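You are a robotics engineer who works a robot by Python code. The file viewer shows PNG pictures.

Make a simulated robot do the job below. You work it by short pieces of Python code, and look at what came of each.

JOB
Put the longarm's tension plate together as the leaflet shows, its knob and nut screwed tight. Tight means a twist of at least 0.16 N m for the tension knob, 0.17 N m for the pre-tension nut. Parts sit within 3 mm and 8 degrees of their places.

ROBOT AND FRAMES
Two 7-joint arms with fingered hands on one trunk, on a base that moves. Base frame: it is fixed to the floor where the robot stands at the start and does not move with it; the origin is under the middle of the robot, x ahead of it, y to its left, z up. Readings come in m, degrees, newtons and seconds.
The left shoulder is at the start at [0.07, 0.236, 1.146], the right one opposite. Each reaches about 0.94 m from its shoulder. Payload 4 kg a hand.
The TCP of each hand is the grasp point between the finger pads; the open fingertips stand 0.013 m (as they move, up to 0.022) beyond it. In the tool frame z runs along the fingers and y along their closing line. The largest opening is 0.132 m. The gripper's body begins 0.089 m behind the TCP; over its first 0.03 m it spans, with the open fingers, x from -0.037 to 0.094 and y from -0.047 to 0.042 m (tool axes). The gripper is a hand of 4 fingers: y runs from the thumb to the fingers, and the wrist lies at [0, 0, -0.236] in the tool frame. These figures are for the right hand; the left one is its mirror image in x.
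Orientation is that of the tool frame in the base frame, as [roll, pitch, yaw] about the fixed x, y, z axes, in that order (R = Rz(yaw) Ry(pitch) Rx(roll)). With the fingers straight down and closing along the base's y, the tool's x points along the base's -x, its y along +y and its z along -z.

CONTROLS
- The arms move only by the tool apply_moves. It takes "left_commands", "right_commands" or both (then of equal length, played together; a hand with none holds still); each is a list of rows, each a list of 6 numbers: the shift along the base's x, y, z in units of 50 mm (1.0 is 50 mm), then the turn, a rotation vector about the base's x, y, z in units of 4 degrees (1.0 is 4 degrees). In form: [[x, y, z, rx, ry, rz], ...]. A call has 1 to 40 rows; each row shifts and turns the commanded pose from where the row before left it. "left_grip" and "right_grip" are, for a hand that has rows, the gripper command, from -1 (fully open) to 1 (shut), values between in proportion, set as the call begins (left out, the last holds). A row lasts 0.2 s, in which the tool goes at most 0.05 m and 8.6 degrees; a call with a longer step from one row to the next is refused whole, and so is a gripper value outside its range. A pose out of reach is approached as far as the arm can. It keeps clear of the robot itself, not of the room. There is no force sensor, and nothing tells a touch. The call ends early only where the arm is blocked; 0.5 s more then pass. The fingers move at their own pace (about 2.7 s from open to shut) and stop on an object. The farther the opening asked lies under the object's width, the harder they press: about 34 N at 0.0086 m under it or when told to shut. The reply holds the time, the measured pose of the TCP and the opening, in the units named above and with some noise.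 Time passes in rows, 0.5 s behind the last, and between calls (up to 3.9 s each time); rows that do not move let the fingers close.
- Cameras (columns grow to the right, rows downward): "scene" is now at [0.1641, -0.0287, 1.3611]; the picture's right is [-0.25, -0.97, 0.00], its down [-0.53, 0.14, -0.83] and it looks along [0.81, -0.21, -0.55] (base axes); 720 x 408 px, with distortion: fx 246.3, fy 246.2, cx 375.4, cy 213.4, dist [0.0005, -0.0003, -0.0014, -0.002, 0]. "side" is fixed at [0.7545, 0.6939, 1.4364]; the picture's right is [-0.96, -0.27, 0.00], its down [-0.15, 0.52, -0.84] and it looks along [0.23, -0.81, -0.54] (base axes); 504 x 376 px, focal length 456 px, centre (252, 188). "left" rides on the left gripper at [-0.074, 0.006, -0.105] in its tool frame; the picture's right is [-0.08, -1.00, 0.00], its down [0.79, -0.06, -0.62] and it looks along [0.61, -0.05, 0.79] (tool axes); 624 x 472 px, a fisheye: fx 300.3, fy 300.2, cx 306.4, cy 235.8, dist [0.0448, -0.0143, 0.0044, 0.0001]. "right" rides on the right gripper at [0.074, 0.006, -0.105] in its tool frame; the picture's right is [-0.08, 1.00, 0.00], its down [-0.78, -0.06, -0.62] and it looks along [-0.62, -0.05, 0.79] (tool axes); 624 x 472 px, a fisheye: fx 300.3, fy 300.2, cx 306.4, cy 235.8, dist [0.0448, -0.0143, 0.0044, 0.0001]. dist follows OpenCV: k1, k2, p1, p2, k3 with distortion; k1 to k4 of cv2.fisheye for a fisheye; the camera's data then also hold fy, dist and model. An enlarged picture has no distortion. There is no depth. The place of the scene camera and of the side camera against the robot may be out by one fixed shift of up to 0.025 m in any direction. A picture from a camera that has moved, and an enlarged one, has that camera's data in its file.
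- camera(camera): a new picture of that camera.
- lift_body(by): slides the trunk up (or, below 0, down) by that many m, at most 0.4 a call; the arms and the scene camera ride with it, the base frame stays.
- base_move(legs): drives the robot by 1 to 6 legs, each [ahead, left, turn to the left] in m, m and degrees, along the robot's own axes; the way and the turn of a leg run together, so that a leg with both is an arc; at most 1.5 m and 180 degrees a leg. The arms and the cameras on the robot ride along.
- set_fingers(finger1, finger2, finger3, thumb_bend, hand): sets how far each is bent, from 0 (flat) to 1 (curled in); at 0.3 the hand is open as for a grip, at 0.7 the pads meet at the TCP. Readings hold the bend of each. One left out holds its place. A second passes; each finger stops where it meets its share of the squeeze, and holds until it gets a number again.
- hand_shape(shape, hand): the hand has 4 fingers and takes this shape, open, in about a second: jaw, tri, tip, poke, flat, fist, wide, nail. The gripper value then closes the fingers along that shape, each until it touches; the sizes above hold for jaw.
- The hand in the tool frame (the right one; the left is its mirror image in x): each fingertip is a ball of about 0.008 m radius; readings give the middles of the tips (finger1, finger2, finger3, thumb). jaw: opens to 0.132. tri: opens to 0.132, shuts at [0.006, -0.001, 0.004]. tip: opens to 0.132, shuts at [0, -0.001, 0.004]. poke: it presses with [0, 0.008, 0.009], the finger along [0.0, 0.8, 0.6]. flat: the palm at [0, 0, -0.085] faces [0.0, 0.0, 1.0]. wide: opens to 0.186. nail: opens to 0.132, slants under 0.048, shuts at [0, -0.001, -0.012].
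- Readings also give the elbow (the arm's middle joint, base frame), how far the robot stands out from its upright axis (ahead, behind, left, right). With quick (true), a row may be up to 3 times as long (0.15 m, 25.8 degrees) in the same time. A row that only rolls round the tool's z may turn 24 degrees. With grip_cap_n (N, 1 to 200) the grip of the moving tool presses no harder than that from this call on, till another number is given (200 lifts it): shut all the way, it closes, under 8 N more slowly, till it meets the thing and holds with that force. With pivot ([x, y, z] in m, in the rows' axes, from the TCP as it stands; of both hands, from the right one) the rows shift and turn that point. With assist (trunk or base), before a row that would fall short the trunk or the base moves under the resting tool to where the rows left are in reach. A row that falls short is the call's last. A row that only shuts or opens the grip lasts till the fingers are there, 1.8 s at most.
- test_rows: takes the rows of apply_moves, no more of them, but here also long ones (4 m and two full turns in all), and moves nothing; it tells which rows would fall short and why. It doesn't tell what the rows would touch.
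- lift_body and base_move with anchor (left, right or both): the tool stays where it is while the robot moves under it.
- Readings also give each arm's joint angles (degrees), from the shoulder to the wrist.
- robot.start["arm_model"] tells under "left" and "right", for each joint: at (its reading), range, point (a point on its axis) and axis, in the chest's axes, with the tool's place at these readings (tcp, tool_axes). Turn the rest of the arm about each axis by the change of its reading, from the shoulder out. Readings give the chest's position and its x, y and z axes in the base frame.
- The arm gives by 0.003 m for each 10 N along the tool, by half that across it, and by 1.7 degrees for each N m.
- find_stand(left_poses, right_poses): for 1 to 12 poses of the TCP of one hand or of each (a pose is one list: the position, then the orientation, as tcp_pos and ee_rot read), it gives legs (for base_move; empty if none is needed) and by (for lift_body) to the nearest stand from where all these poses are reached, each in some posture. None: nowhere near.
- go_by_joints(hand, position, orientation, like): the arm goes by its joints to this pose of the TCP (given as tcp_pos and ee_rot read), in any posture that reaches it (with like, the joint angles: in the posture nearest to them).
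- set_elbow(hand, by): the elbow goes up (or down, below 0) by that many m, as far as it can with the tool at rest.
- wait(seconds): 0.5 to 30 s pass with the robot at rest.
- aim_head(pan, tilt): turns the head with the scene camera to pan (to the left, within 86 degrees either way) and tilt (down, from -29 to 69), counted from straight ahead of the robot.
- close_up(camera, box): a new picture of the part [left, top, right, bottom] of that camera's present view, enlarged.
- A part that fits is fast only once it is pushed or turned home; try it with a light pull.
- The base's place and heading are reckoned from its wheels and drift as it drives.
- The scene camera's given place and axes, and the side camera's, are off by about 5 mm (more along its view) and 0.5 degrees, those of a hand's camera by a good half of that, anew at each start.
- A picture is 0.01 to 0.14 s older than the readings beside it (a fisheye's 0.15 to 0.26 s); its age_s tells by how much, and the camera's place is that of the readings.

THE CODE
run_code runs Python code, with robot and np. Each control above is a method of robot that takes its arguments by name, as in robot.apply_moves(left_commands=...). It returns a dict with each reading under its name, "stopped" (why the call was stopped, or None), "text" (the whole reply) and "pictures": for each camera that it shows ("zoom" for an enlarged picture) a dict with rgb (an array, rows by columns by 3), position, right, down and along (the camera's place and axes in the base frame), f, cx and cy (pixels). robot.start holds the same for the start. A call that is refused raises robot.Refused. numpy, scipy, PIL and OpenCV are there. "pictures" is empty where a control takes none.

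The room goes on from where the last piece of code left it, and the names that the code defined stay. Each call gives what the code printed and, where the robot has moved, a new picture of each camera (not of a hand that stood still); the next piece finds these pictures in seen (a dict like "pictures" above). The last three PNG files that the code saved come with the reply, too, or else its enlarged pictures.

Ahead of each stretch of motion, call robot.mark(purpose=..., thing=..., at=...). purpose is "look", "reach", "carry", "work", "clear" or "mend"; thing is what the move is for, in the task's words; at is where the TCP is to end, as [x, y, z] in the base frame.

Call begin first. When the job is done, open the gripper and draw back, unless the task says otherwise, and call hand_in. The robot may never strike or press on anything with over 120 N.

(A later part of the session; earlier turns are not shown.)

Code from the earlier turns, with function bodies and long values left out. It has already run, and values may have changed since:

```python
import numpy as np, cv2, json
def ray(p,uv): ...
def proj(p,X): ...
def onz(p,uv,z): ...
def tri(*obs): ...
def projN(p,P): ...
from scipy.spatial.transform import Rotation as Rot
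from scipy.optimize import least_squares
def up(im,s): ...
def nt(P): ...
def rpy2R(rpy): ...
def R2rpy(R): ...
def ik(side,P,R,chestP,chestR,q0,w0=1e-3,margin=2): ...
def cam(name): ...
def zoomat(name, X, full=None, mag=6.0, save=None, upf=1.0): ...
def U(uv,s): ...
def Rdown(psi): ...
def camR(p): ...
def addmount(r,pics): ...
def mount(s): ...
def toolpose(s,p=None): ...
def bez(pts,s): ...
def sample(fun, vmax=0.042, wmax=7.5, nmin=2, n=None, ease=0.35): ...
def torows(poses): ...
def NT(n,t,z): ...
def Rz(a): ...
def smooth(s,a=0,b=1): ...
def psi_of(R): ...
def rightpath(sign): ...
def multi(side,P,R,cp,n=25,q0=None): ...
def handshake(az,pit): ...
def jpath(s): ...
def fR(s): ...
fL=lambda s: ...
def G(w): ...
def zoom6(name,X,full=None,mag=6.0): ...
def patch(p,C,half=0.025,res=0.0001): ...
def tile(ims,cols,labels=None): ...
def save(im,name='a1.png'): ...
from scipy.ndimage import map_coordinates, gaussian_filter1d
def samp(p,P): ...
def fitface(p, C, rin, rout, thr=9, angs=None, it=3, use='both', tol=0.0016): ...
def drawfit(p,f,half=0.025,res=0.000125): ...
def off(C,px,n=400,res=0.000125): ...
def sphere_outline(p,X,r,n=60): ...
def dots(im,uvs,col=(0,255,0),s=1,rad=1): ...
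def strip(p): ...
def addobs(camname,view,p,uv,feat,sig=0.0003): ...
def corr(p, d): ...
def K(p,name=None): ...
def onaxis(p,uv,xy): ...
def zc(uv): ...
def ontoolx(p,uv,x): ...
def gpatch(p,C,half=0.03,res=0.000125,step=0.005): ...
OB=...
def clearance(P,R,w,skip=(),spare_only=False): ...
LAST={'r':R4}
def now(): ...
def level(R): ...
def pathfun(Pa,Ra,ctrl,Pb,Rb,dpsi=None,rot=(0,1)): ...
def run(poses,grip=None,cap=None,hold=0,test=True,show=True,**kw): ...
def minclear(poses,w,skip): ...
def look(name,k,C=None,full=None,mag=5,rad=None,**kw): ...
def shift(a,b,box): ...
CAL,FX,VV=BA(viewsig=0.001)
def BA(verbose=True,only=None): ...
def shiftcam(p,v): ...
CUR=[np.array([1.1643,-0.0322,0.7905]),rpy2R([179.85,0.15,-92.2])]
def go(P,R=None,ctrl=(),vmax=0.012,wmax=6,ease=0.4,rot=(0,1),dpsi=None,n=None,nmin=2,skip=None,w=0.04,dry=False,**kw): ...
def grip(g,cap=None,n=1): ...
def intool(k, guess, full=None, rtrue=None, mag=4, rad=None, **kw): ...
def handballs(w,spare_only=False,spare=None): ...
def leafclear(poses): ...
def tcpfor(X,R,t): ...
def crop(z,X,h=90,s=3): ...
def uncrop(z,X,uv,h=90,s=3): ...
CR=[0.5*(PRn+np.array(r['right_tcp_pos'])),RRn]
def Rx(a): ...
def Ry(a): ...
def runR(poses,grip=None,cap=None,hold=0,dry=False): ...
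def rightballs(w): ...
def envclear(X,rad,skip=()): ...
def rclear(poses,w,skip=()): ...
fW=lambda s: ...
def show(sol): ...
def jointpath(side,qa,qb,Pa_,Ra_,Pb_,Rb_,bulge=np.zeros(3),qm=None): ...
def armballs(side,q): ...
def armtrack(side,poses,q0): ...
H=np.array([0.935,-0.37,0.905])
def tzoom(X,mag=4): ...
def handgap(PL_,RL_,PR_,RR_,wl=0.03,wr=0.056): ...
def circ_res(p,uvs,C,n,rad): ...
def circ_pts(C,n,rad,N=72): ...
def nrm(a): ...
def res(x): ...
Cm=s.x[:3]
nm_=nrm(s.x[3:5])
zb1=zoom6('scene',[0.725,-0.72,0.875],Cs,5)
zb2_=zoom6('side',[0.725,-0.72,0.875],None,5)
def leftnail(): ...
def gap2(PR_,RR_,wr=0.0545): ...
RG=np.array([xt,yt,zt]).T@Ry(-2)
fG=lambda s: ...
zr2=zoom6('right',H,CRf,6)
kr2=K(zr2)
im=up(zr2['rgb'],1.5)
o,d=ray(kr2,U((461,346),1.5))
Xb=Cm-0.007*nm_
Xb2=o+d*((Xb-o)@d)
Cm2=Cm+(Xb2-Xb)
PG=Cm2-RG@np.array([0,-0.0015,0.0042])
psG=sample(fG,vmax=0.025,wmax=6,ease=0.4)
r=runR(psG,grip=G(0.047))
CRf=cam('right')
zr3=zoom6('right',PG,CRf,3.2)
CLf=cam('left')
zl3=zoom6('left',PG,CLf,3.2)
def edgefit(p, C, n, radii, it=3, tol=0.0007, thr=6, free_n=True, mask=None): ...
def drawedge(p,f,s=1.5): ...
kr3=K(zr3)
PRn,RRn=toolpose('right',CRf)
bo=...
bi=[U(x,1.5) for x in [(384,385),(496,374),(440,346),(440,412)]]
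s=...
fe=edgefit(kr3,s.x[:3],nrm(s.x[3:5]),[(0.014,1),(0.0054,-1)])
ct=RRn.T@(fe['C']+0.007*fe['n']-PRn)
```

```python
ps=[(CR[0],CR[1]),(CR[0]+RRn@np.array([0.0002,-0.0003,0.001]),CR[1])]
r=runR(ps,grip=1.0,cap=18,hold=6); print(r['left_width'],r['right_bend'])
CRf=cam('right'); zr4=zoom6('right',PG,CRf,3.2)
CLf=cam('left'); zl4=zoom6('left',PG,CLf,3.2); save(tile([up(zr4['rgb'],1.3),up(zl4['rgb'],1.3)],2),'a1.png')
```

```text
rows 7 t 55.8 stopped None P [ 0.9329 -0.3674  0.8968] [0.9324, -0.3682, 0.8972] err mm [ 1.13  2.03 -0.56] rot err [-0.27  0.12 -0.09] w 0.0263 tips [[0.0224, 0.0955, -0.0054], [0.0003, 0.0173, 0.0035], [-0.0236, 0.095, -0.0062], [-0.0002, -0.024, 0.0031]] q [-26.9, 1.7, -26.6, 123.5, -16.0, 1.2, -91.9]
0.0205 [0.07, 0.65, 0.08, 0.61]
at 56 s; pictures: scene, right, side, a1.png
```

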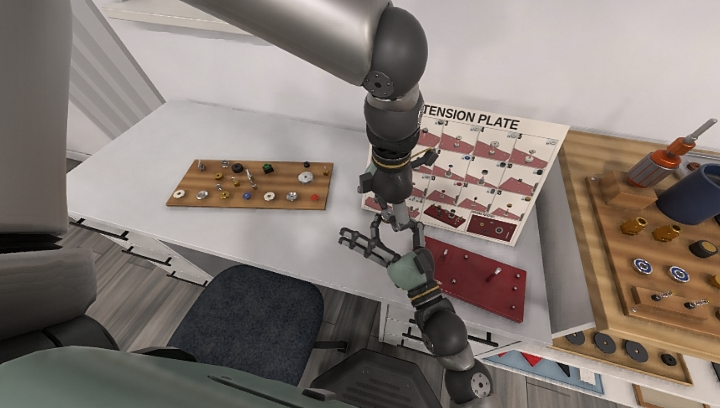

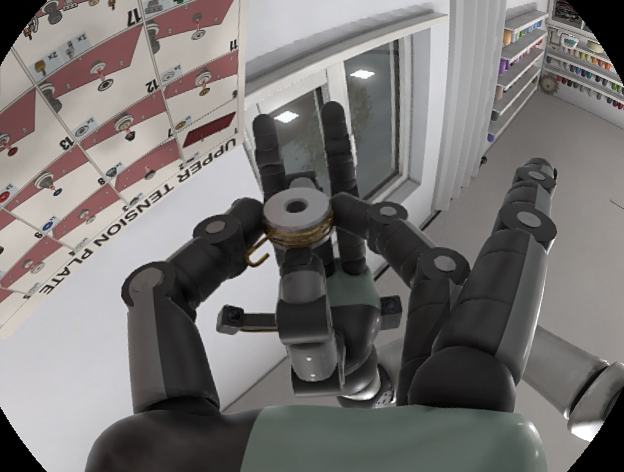

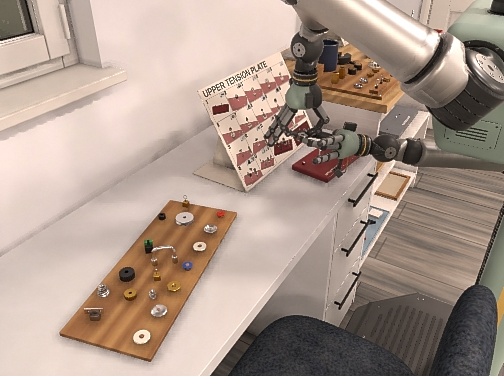

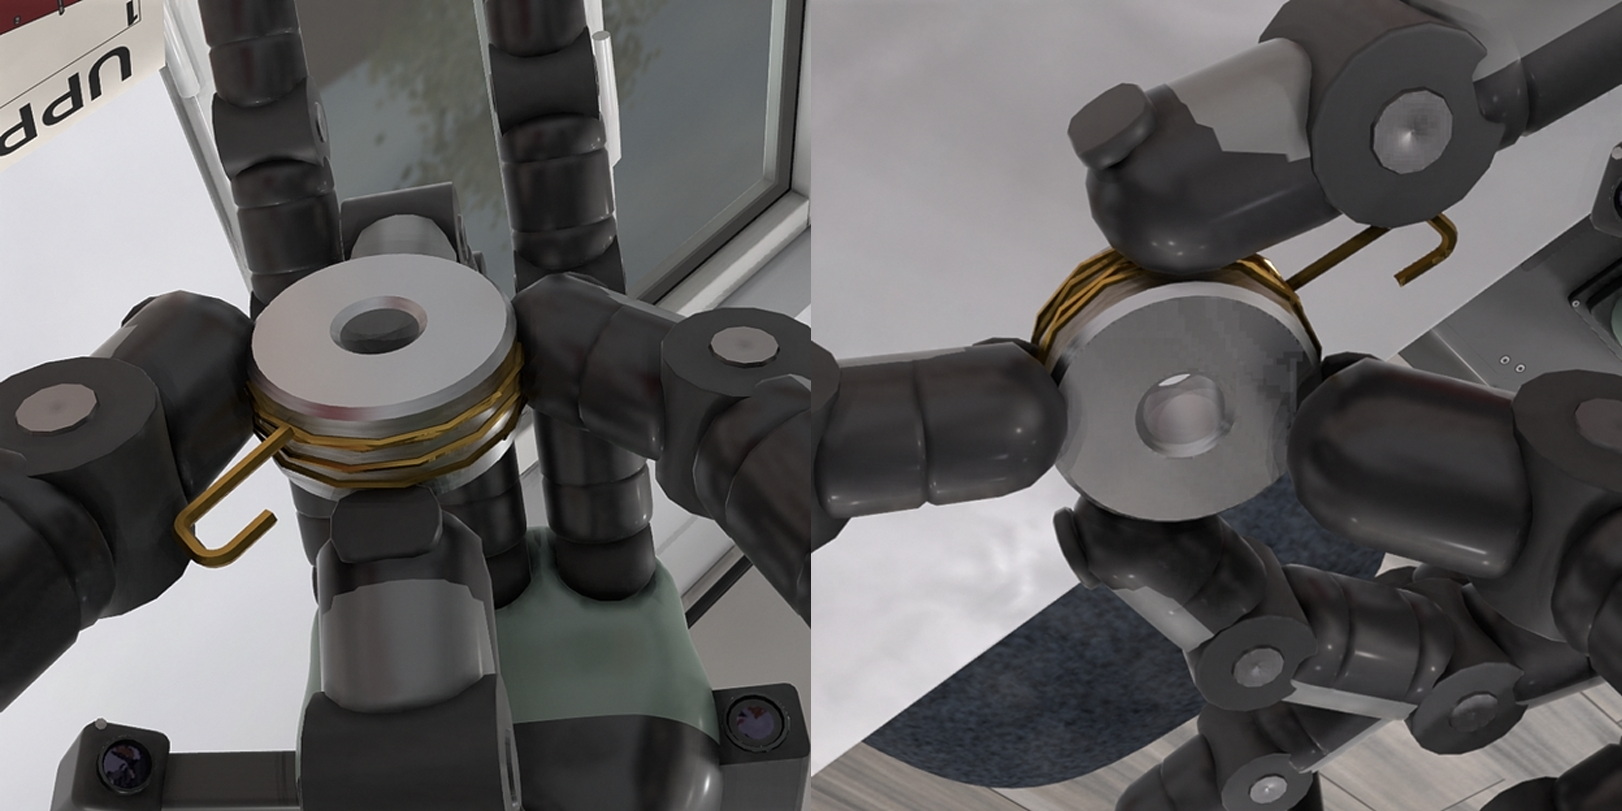

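```python
robot.mark(purpose='clear',thing='check spring',at=(CUR[0]+[0.01,0.03,0.07]).tolist())
poses=[(CUR[0],CUR[1])]*3+sample(pathfun(CUR[0],CUR[1],[CUR[0]+[0,0,0.05]],CUR[0]+[0.012,0.03,0.075],CUR[1]),vmax=0.025,ease=0.3)
r=run(poses,grip=G(0.04)); CUR[0],CUR[1]=poses[-1]
print(r['right_width'],r['right_fingertips'])
CRf=cam('right'); zr5=zoom6('right',PG,CRf,4); kr5=K(zr5); PRn,RRn=toolpose('right',CRf)
fe=edgefit(kr5,PRn+RRn@np.array([0.0074,-0.003,0.003]),RRn@np.array([-0.998,0.02,0.05]),[(0.014,1),(0.0054,-1)],tol=0.0015,it=5)
print(RRn.T@(fe['C']-PRn),RRn.T@fe['n'],fe['inl'],fe['N']); save(drawedge(kr5,fe),'a1.png')
```

```text
rows 9 t 60.0 stopped None P [ 0.9486 -0.3398  0.9737] err mm [-0.19 -0.72  1.45] rpy [-179.92    0.05  115.97] w 0.0392 tips [0.0006, 0.0283, -0.01] [-0.0002, -0.0304, -0.0129] q [134.0, 26.2, -117.5, 118.7, -65.6, 31.1, -139.9]
0.0262 [[0.0229, 0.082, 0.0033], [0.0003, 0.0173, 0.0035], [-0.0232, 0.0838, 0.0025], [-0.0002, -0.024, 0.0031]]
[ 0.0066 -0.0021  0.0009] [-0.9985  0.0243  0.0495] 0.9944444444444445 180
at 60 s; pictures: scene, left, side, a1.png
```

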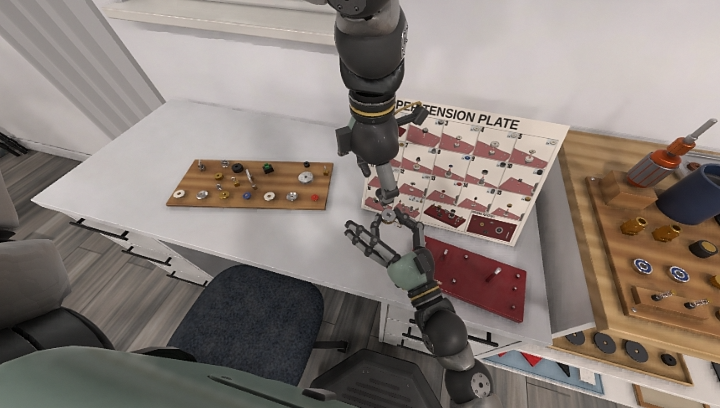

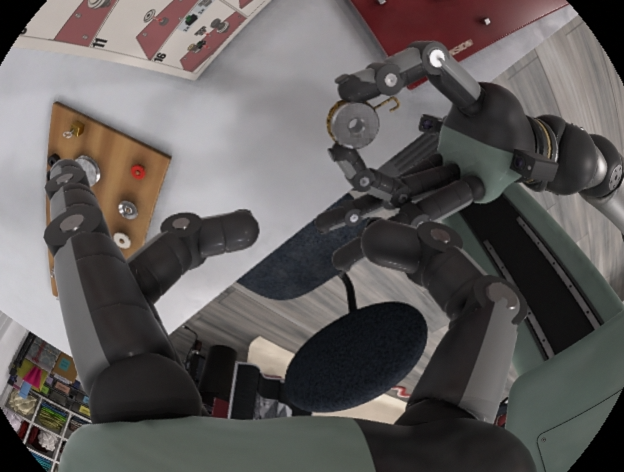

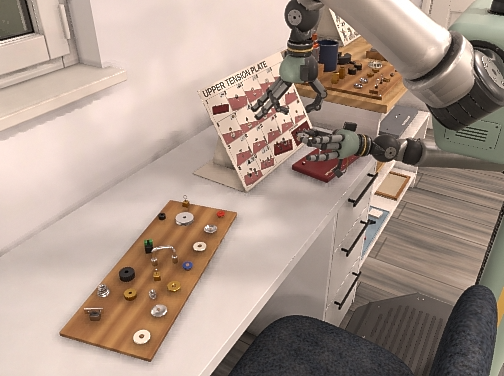

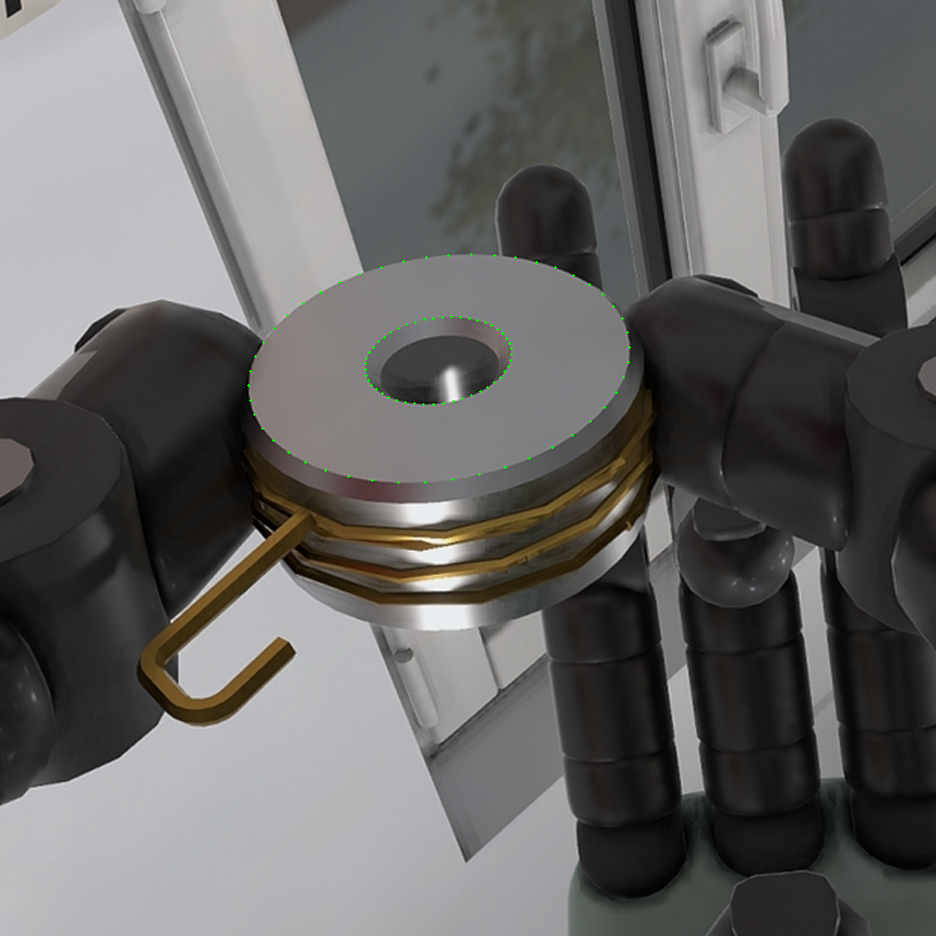

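```python
ax_t=-(RRn.T@fe['n']); c_t=RRn.T@(fe['C']-PRn)
def onplane(p,uv,C,n):
    o,d=ray(p,uv); return o+d*((C-o)@n)/(d@n)
for dz in (0.003,0.004,0.005):
    a=onplane(kr5,U((308,519),1.5),fe['C']+dz*fe['n'],fe['n']); b=onplane(kr5,U((156,655),1.5),fe['C']+dz*fe['n'],fe['n'])
    at=RRn.T@(a-fe['C']); bt=RRn.T@(b-fe['C']); print(dz,at,bt,np.degrees(np.arctan2(-at[1],-at[2])),np.degrees(np.arctan2(-bt[1],-bt[2])),np.degrees(np.arctan2(-(bt-at)[1],-(bt-at)[2])))
hk_t=np.array([0,-np.sin(np.radians(31)),-np.cos(np.radians(31))])
def placeR(ax_t,hk_t,hookdir=157.5):
    h=hk_t-ax_t*(hk_t@ax_t); h/=np.linalg.norm(h); A=np.array([h,np.cross(ax_t,h),ax_t]).T
    return Rz(hookdir)@A.T
RS=placeR(ax_t,hk_t); print(RS)
PS=FX['main']+[0,0,0.014+0.006]-RS@c_t; print(PS)
CR[0],CR[1]=PRn.copy(),RRn.copy()
Rmid=CR[1]@Rz(180); rv=Rot.from_matrix(RS@Rmid.T).as_rotvec()
def fS(s):
    u=smooth(s,0.35,1.0)
    P=bez([CR[0],CR[0]+[-0.01,-0.05,-0.005],[0.87,-0.56,0.885],PS+[0,0,0.022],PS],u)
    return P,Rot.from_rotvec(rv*u**1.5).as_matrix()@CR[1]@Rz(180*smooth(s,0,0.72))
psS=sample(fS,vmax=0.028,wmax=8.3,ease=0.4); print(len(psS))
print([rclear([p],0.026,['check'])for p in psS[::2]]); runR(psS,dry=True)
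print(min(o[0] for o in armtrack('right',psS,LAST['r']['right_joint angles'])))
```

```text
0.003 [-0.0039 -0.0091 -0.0131] [-0.0047 -0.018  -0.0252] 34.77729342339546 35.52060745201002 36.30750505463421
0.004 [-0.0048 -0.0093 -0.0119] [-0.0056 -0.0184 -0.0241] 38.196111765188185 37.246936156492325 36.30750505463452
0.005 [-0.0058 -0.0096 -0.0106] [-0.0066 -0.0187 -0.0231] 42.00307875619918 39.04652751257382 36.30750505463436
[[ 0.0526  0.1473  0.9877]
 [-0.0167 -0.9888  0.1484]
 [ 0.9985 -0.0243 -0.0495]]
[ 0.8465 -0.6062  0.8432]
29
[(0.0164, 'plate'), (0.0261, 'plate'), (0.0452, 'desk'), (0.0589, 'desk'), (0.0589, 'desk'), (0.0589, 'desk'), (0.0589, 'desk'), (0.0587, 'desk'), (0.0589, 'desk'), (0.0604, 'desk'), (0.0573, 'pre'), (0.0361, 'main'), (0.0051, 'main'), (0.0257, 'main'), (0.0114, 'main')]
28 every row is in reach
(0.062, 'bench')
at 60 s; pictures: scene, side
```

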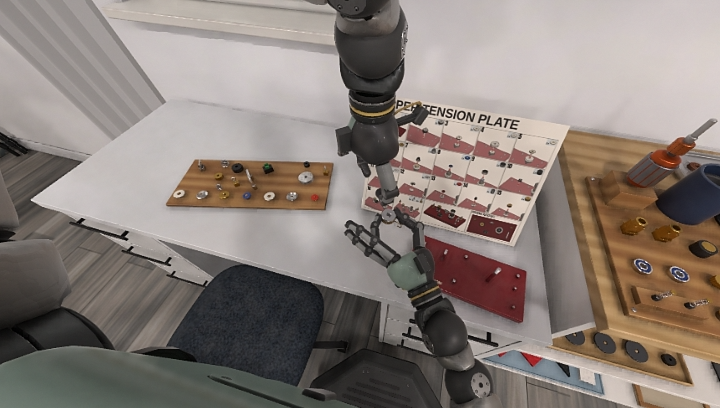

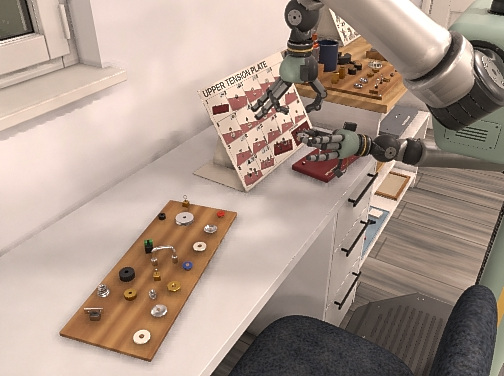

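```python
hk_t=np.array([0,-np.sin(np.radians(36.3)),-np.cos(np.radians(36.3))])
RS=placeR(ax_t,hk_t); PS=FX['main']+[0,0,0.014+0.007]-RS@c_t
rv=Rot.from_matrix(RS@Rmid.T).as_rotvec()
def fS(s):
    u=smooth(s,0.35,1.0)
    P=bez([CR[0],CR[0]+[-0.005,-0.05,0.0],[0.865,-0.58,0.895],PS+[0,0,0.036],PS],u)
    return P,Rot.from_rotvec(rv*u**2).as_matrix()@CR[1]@Rz(180*smooth(s,0,0.72))
psS=sample(fS,vmax=0.025,wmax=8.3,ease=0.4); psS=[psS[0]]*4+psS
print(len(psS),rclear(psS[10:],0.026,['check']))
del OB['check']
Phf=np.array([FX['felt2'][0]-0.001,FX['felt2'][1],0.785]); Rf=Rdown(268)
psL=sample(pathfun(CUR[0],CUR[1],[np.array([0.99,-0.2,0.98]),Phf+[-0.01,-0.01,0.1]],Phf,Rf,dpsi=152,rot=(0,0.9)),vmax=0.04,wmax=8.3,ease=0.4)
print(len(psL),leafclear(psL),minclear(psL,0.044,[]))
psL=psL+[psL[-1]]*(len(psS)-len(psL))
print('gap',min(handgap(*a,*b,wr=0.026) for a,b in zip(psL[1:],psS[1:])))
t=robot.test_rows(left_commands=torows(psL),right_commands=torows(psS))['text']; print(t.split('\n')[0])
if 'short' not in t and leafclear(psL)>0.015:
    robot.mark(purpose='carry',thing='check spring',at=PS.tolist())
    r=robot.apply_moves(left_commands=torows(psL),right_commands=torows(psS)); LAST['r']=r
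    CUR[0],CUR[1]=psL[-1]; CR[0],CR[1]=psS[-1]
    print(r['time'],r['stopped'],r['right_tcp_pos'],CR[0],r['right_width'],r['right_fingertips'],r['right_joint angles'],r['right_elbow'],r['left_tcp_pos'])
    CRf=cam('right'); zr6=zoom6('right',FX['main']+[0,0,0.008],CRf,3.2); save(up(zr6['rgb'],1.5),'a1.png')
```

```text
34 (0.012, 'main')
23 0.119 (0.0148, 'felt2')
gap 0.0431
every row is in reach
66.9 None [0.8473, -0.6083, 0.8439] [ 0.8467 -0.6063  0.8442] 0.026 [[0.0229, 0.082, 0.0033], [0.0003, 0.0173, 0.0035], [-0.0232, 0.0838, 0.0025], [-0.0004, -0.0236, 0.0032]] [-43.3, 5.6, 16.8, 135.6, -36.5, 2.9, 106.3] [0.2823, -0.5706, 0.8747] [1.0965, -0.0332, 0.7842]
at 67 s; pictures: scene, right, left, side, a1.png
```

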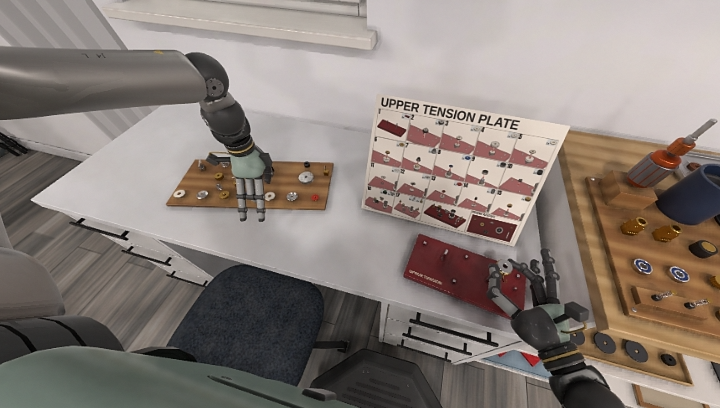

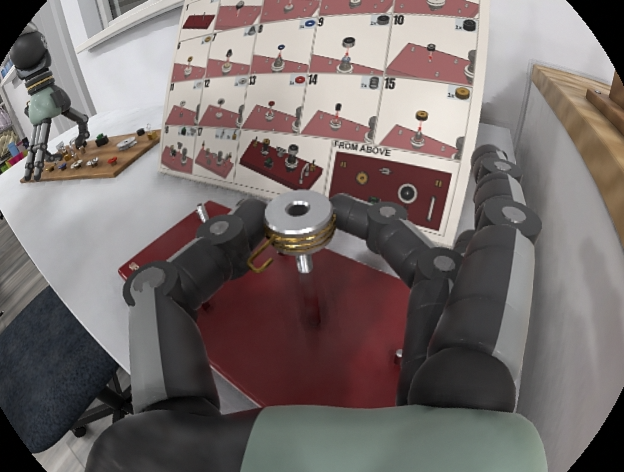

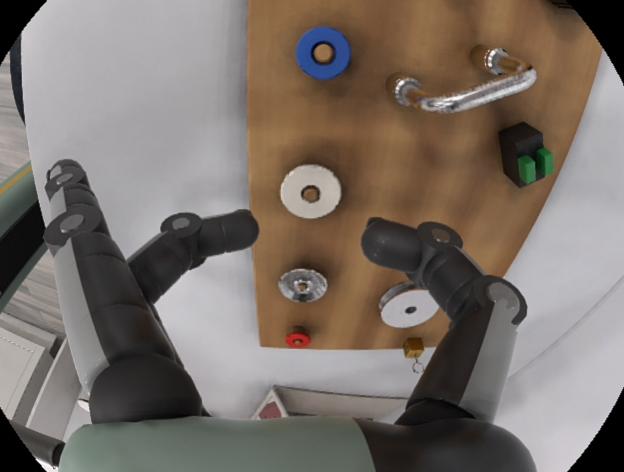

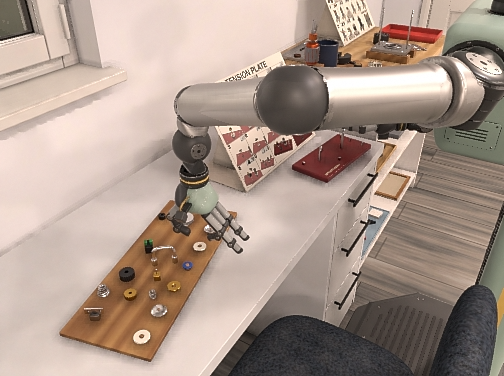

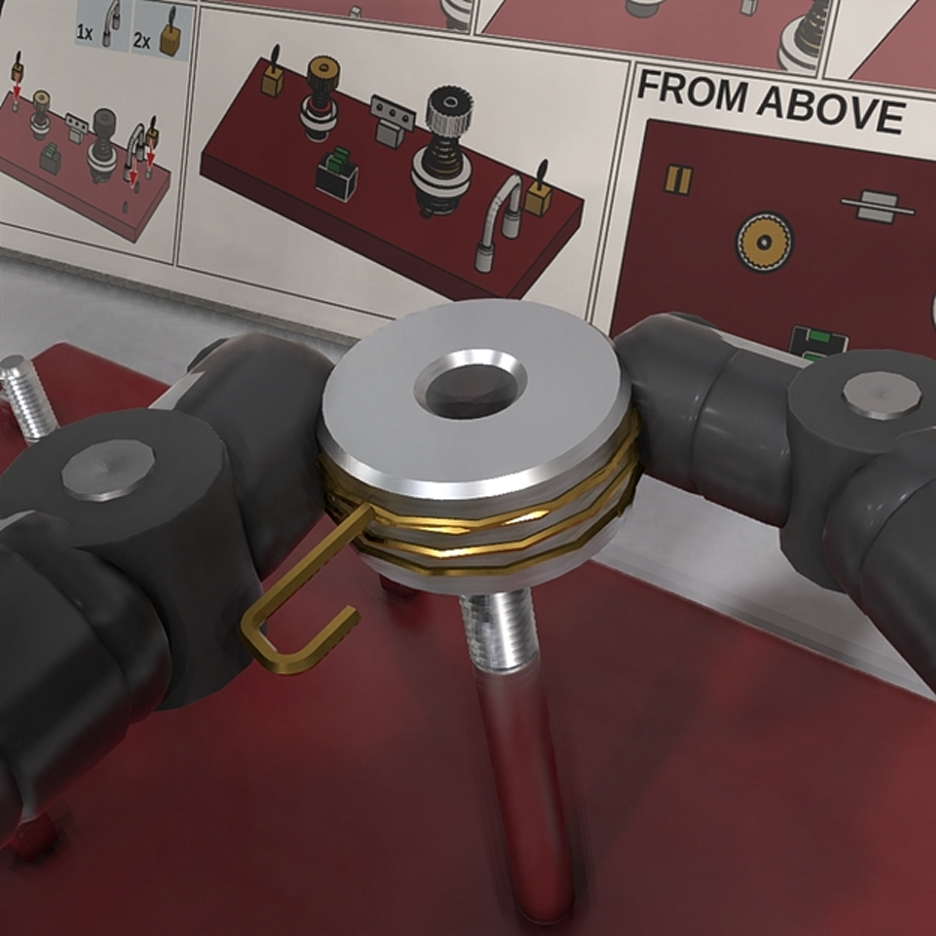

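```python
PRn,RRn=toolpose('right',CRf); kr6=K(zr6)
fe=edgefit(kr6,PRn+RRn@c_t,RRn@ax_t,[(0.014,1),(0.0054,-1)],tol=0.0015,it=5); print('right cam',fe['C'],fe['n'],fe['inl'],RRn.T@(fe['C']-PRn),RRn.T@fe['n'])
Cs=cam('scene'); zs6=zoom6('scene',FX['main']+[0.01,0.03,0],Cs,6); ks6=K(zs6)
fs=edgefit(ks6,fe['C'],[0,0,1],[(0.014,1),(0.0054,-1)],tol=0.002,it=6,free_n=False); print('scene',fs['C'],fs['inl'])
print('stereo',tri((kr6,proj(kr6,fe['C'])),(ks6,proj(ks6,fs['C']))),FX['main'])
im=drawedge(ks6,fs,2); dots(im,[proj(ks6,FX[k]) for k in ['pre','pegB','pegF','pegL']],s=2,col=(255,0,255))
dots(im,[proj(ks6,X) for X in circ_pts(np.r_[FX['main'][:2],0.762],np.array([0,0,1.]),0.004,16)],s=2,col=(255,0,255)); save(im,'a1.png')
im=drawedge(kr6,fe,1.5)
for z_ in (0.762,0.8132,0.822): dots(im,[proj(kr6,X) for X in circ_pts(np.r_[FX['main'][:2],z_],np.array([0,0,1.]),0.004,24)],s=1.5,col=(255,0,255))
dots(im,[proj(kr6,FX[k]) for k in ['pre']],s=1.5,col=(255,0,255)); save(im,'a2.png')
zd6=zoom6('side',FX['main'],None,6); save(up(zd6['rgb'],2),'a3.png')
```

```text
right cam [ 0.8463 -0.6062  0.8502] [-0.018  -0.009   0.9998] 0.9774011299435028 [ 0.0063 -0.002   0.0004] [ 0.9972 -0.0214 -0.0717]
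scene [ 0.846  -0.6074  0.8504] 0.7976878612716763
stereo (array([ 0.8454, -0.6067,  0.8512]), [0.0003, 0.0003]) [ 0.8474 -0.6041  0.8299]
at 67 s; pictures: a1.png, a2.png, a3.png
```

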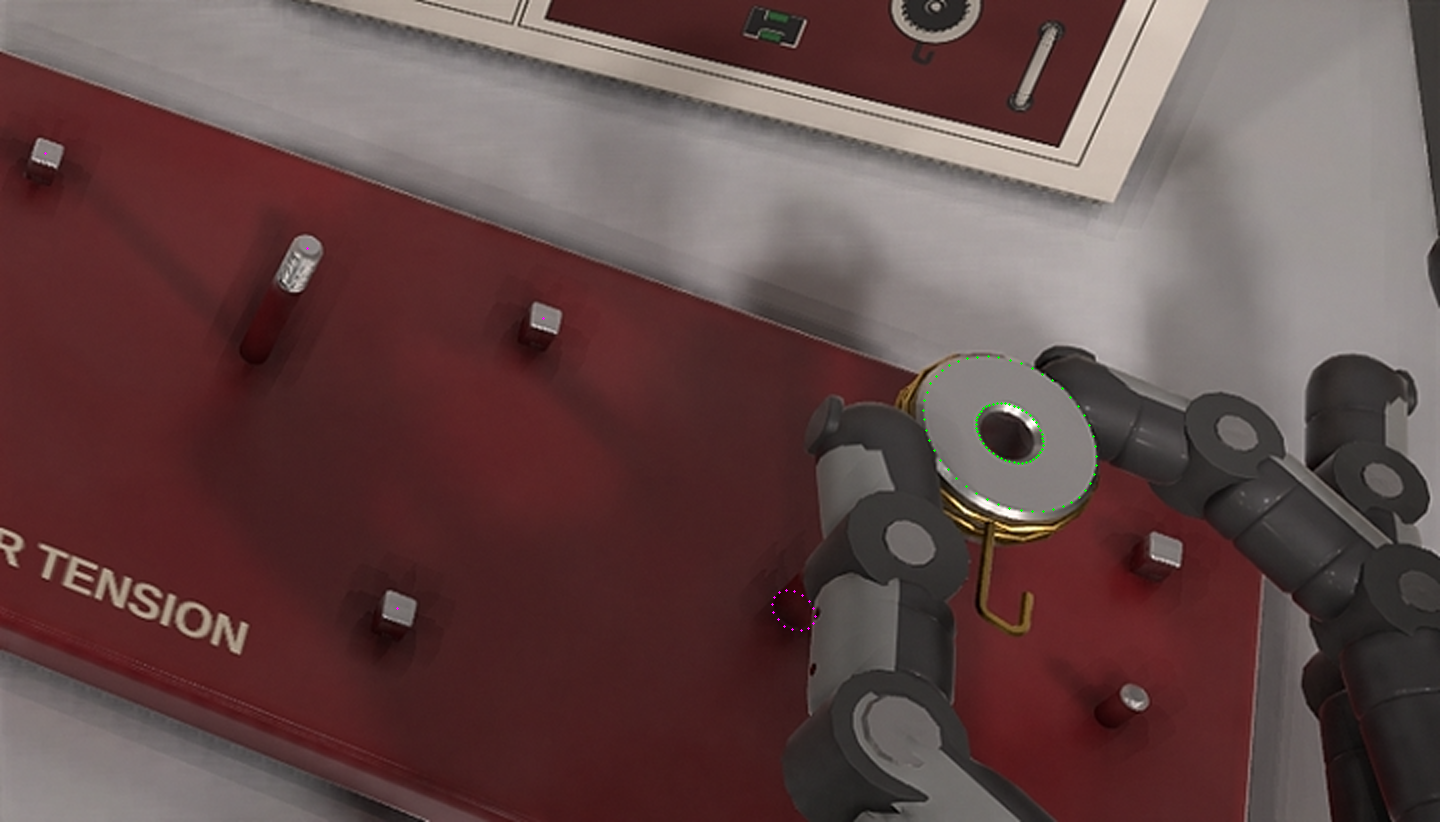

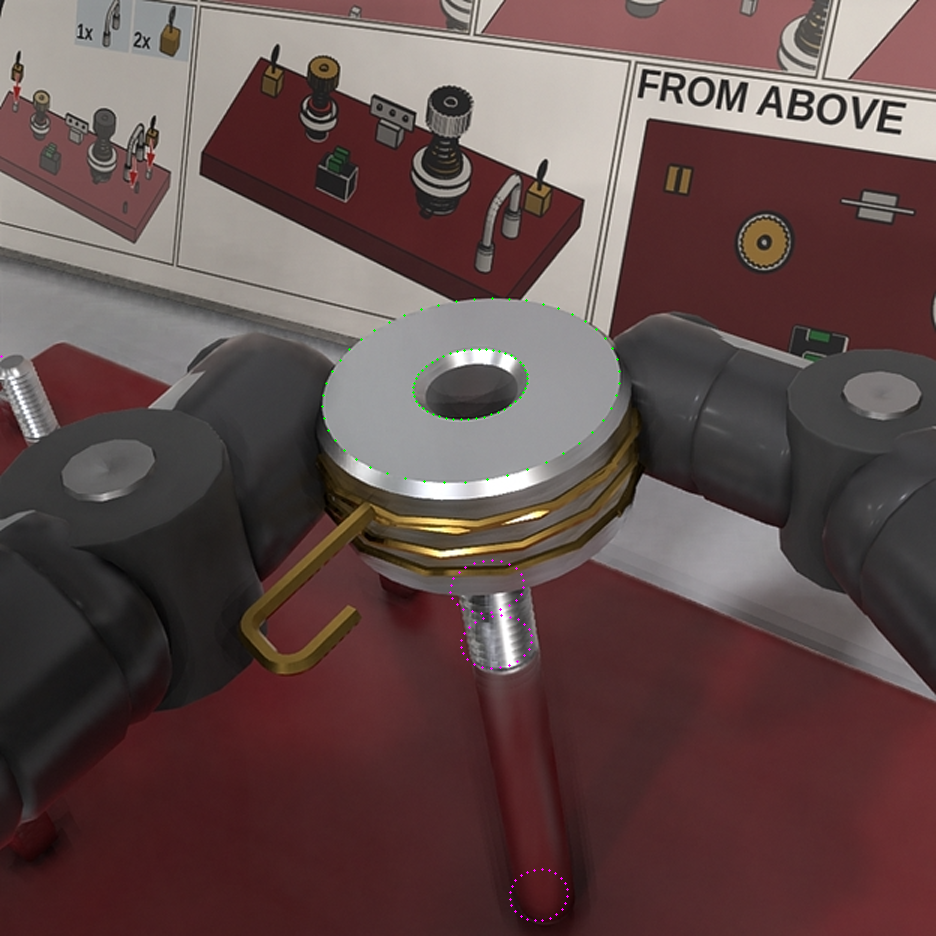

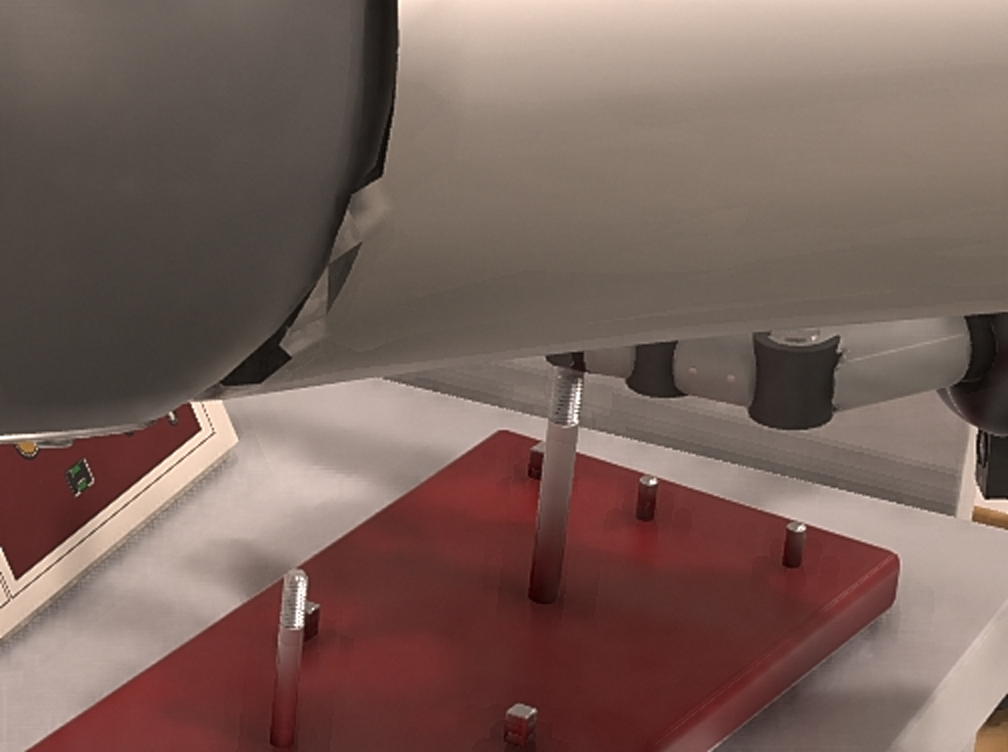

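```python
a=onz(ks6,U((988,524),2),0.8478); b=onz(ks6,U((983,610),2),0.8478); hd=np.degrees(np.arctan2(*(b-a)[1::-1])); print('hook',hd,np.degrees(np.arctan2(*(b-np.array([0.8451,-0.6063,0]))[1::-1])))
def lineposes(P,R,steps,Rend=None,piv=None):
    # steps: list of cumulative shifts; the turn is done within the first step
    out=[(P,R)]
    for i,d in enumerate(steps):
        R2=R if Rend is None else Rend
        P2=P+np.array(d,float)
        if piv is not None: P2=P2+(R-R2)@piv
        out.append((P2,R2))
    return out
n=fe['n']; Rl=Rot.from_rotvec(np.cross(n,[0,0,1])).as_matrix()@CR[1]
d=np.array([0.0021,0.0021,0])
ps=lineposes(CR[0],CR[1],[d+[0,0,-0.002],d+[0,0,-0.004],d+[0,0,-0.007],d+[0,0,-0.011],d+[0,0,-0.015],d+[0,0,-0.018]],Rl,c_t-0.014*ax_t)
r=runR(ps)
CRf=cam('right'); PRn,RRn=toolpose('right',CRf); zr7=zoom6('right',FX['main'],CRf,3.2); kr7=K(zr7)
fe=edgefit(kr7,PRn+RRn@c_t,RRn@ax_t,[(0.014,1),(0.0054,-1)],tol=0.0015,it=5); print('right cam',fe['C'],fe['n'],fe['inl'],RRn.T@(fe['C']-PRn),RRn.T@fe['n'])
save(drawedge(kr7,fe),'a1.png')
zs7=zoom6('scene',FX['main'],None,6); save(crop(zs7,FX['main'],110,3),'a2.png')
```

```text
hook 160.6804329029591 158.91943495624747
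rows 6 t 68.6 stopped None P [ 0.8475 -0.606   0.8281] [0.8492, -0.6047, 0.8259] err mm [-1.45 -1.91  1.83] rot err [-0.04  0.19  0.14] w 0.026 tips [[0.0229, 0.082, 0.0033], [0.0003, 0.0173, 0.0035], [-0.0232, 0.0838, 0.0025], [-0.0004, -0.0236, 0.0032]] q [-42.8, 5.4, 15.7, 133.5, -36.3, 2.5, 104.3]
right cam [ 0.8479 -0.6041  0.8344] [0.0015 0.0004 1.    ] 0.9828571428571429 [ 0.0063 -0.0019  0.0004] [ 0.9973 -0.0199 -0.0711]
at 69 s; pictures: scene, right, side, a1.png, a2.png
```

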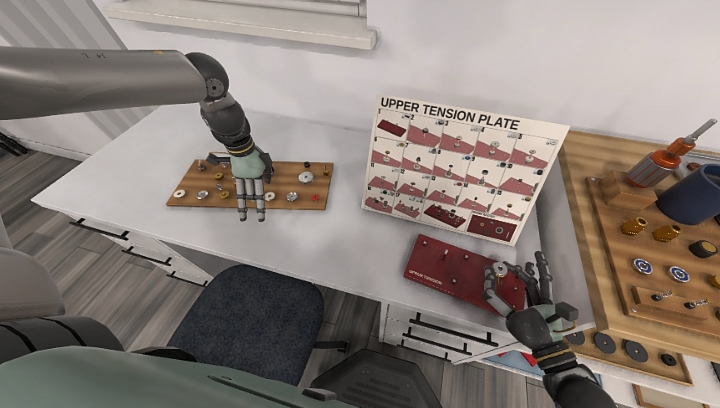

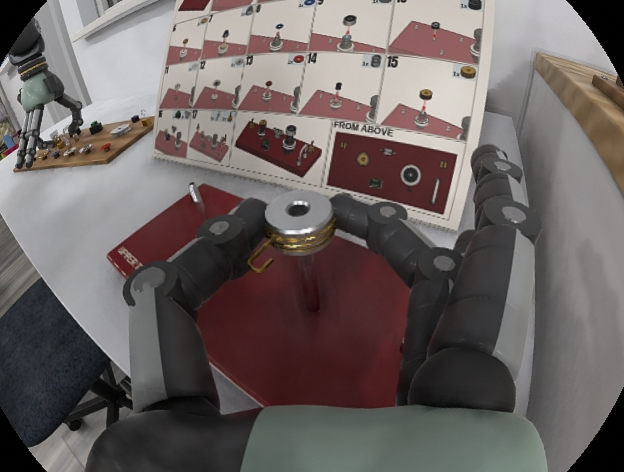

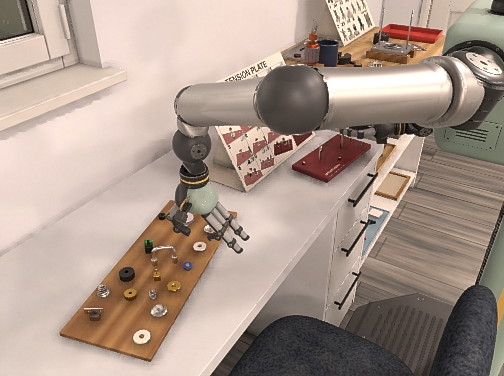

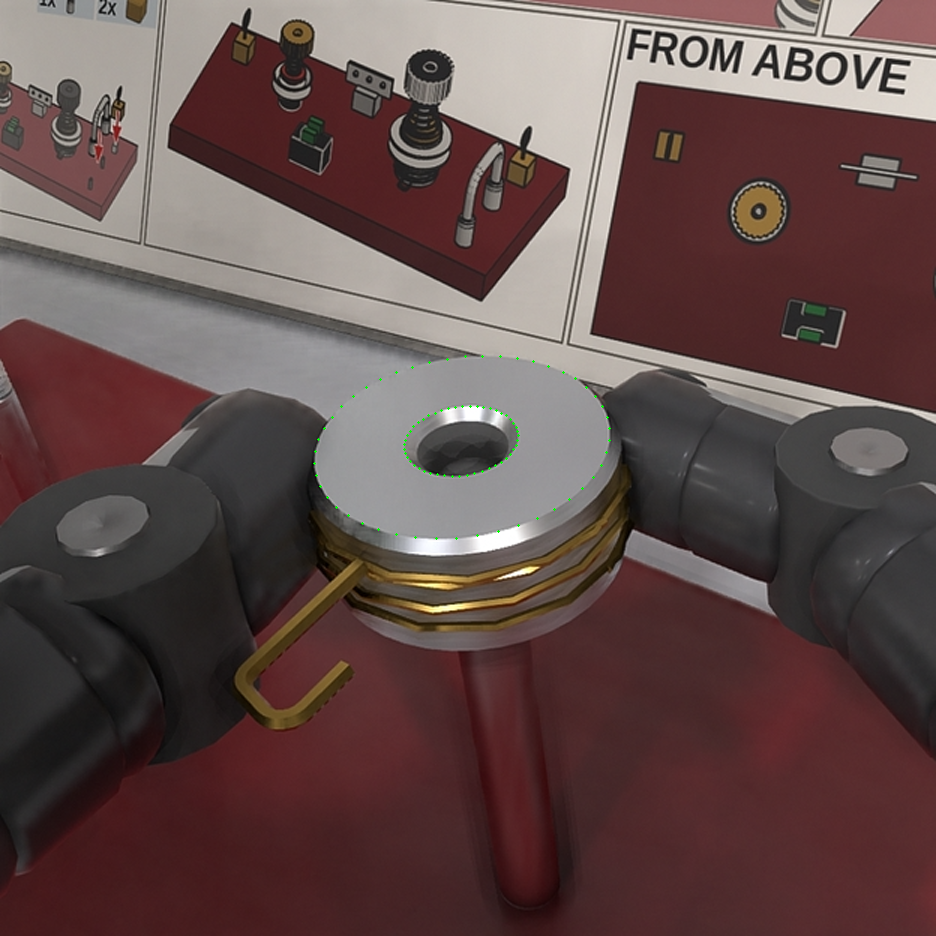

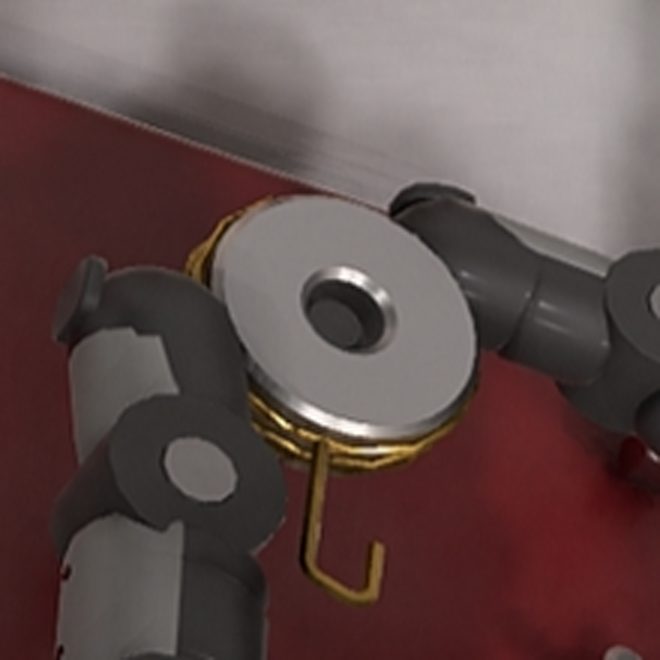

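```python
P0_,R0_=CR; R1_=Rz(-2)@R0_; P1_=P0_+(R0_-R1_)@c_t+[0,0,-0.0245]
ps=sample(pathfun(P0_,R0_,[],P1_,R1_),vmax=0.008,ease=0.5)
Bq=rightballs(0.026); Bq=np.vstack([Bq[Bq[:,2]>-0.1],[[-0.048,0,-0.13,0.016],[0,0,-0.115,0.041]]])
print(envclear(P1_+Bq[:,:3]@R1_.T,Bq[:,3],['main']))
robot.mark(purpose='carry',thing='check spring',at=P1_.tolist())
r=runR(ps)
robot.mark(purpose='clear',thing='check spring',at=[0.666,-0.642,0.858])
r=runR([tuple(CR)]*2,grip=G(0.05))
zs7=zoom6('scene',[0.847,-0.604,0.78],None,6); zr7=zoom6('right',[0.847,-0.604,0.78],None,3.2)
save(tile([crop(zs7,[0.847,-0.604,0.78],104,3),zr7['rgb']],2),'a1.png')
```

```text
(-0.0005, 'pegR')
rows 5 t 69.9 stopped None P [ 0.8488 -0.6048  0.8026] [0.8489, -0.6061, 0.801] err mm [-0.08 -0.72  0.81] rot err [0.21 0.28 0.2 ] w 0.0257 tips [[0.0229, 0.082, 0.0033], [0.0003, 0.0173, 0.0035], [-0.0232, 0.0838, 0.0025], [-0.0004, -0.0236, 0.0032]] q [-43.0, 3.4, 13.9, 129.7, -34.7, 4.3, 100.1]
rows 1 t 71.6 stopped None P [ 0.8486 -0.6045  0.8028] [0.8487, -0.6057, 0.8013] err mm [-0.27 -0.37  1.03] rot err [0.22 0.33 0.22] w 0.0513 tips [[0.0229, 0.1026, -0.0109], [-0.0004, 0.0332, 0.0049], [-0.023, 0.1011, -0.0098], [-0.0003, -0.0351, 0.0029]] q [-43.0, 3.3, 13.9, 129.8, -34.7, 4.2, 100.1]
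at 72 s; pictures: scene, right, side, a1.png
```

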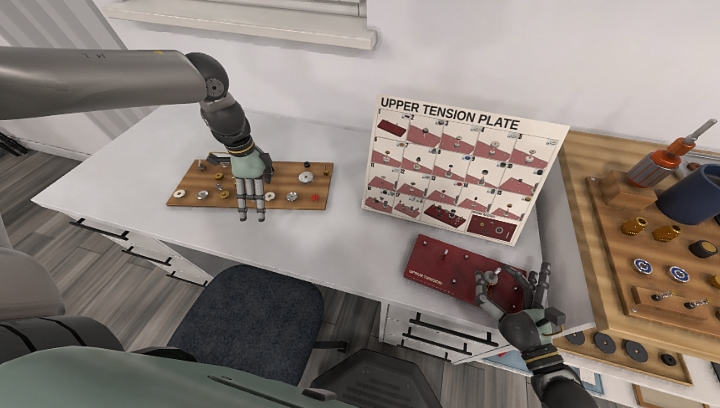

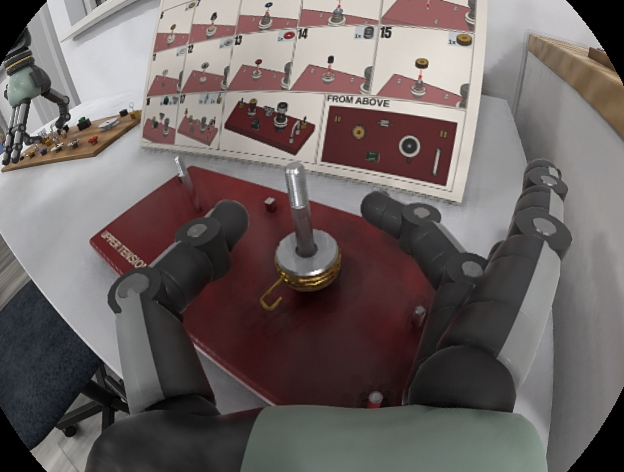

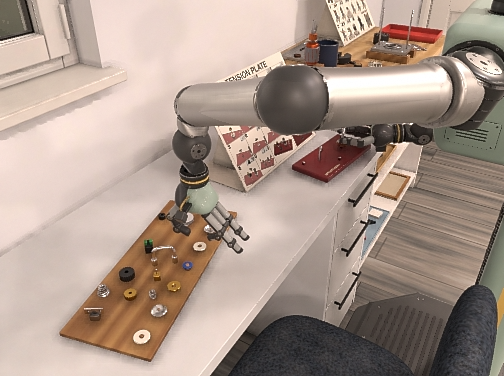

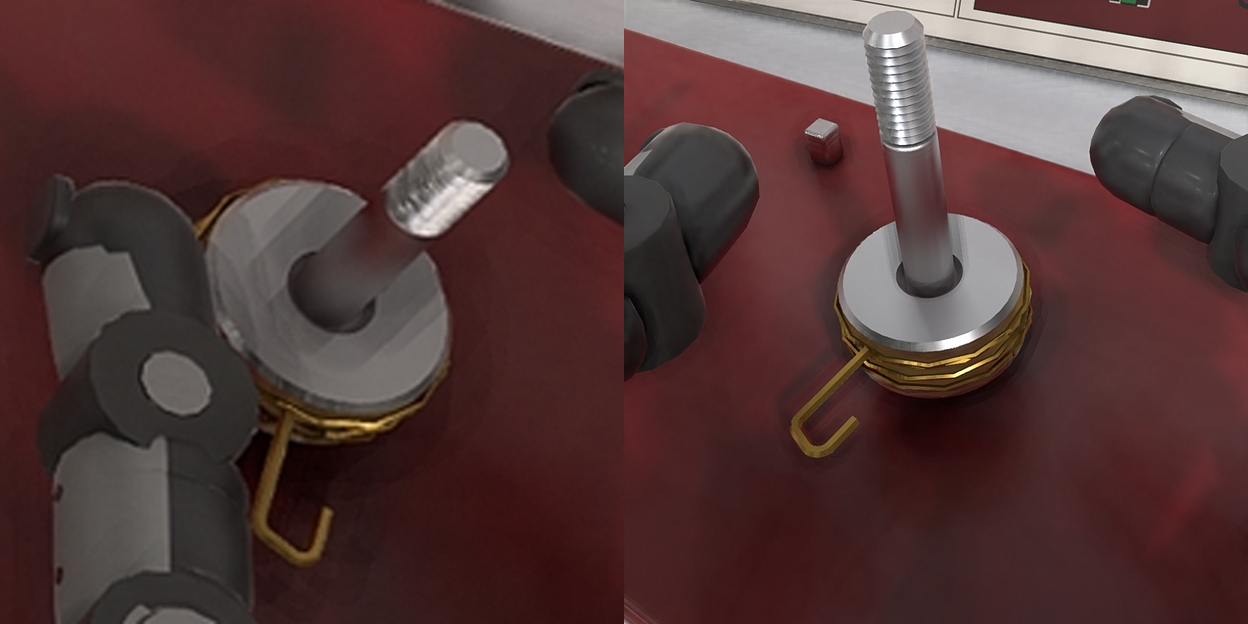

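```python
kr7=K(zr7); ks7=K(zs7)
fe=edgefit(kr7,np.r_[FX['main'][:2],0.776],[0,0,1],[(0.014,1)],tol=0.0015,it=5); print(fe['C'],fe['n'],fe['inl'])
X0=[0.847,-0.604,0.78]
for z_ in (0.7725,):
    a=onz(kr7,(864-624,357),z_); b=onz(kr7,(799-624,418),z_); print('right',np.degrees(np.arctan2(*(b-a)[1::-1])),np.degrees(np.arctan2(*(b-fe['C'])[1::-1])))
    a=onz(ks7,uncrop(zs7,X0,(287,412),104),z_); b=onz(ks7,uncrop(zs7,X0,(259,515),104),z_); print('scene',np.degrees(np.arctan2(*(b-a)[1::-1])),np.degrees(np.arctan2(*(b-FX['main'])[1::-1])))
print('plate front dir',np.degrees(np.arctan2(*(FX['pegR']-FX['pegL'])[1::-1]))-90+360,np.degrees(np.arctan2(*(FX['h2']-FX['h1'])[1::-1])))
# the leaflet's top view, rectified
Cr=cam('right'); zl_=robot.close_up(camera='right',box=[315,60,465,210])['pictures']['zoom']; save(up(zl_['rgb'],1.6),'a1.png')
```

```text
[ 0.8626 -0.599   0.7594] [-0.0699 -0.0729  0.9949] 0.5217391304347826
right 151.37687733080872 159.45859396690534
scene 152.2472760620285 157.67371060172115
plate front dir 157.5148109064956 157.18977698551842
at 72 s; pictures: a1.png
```

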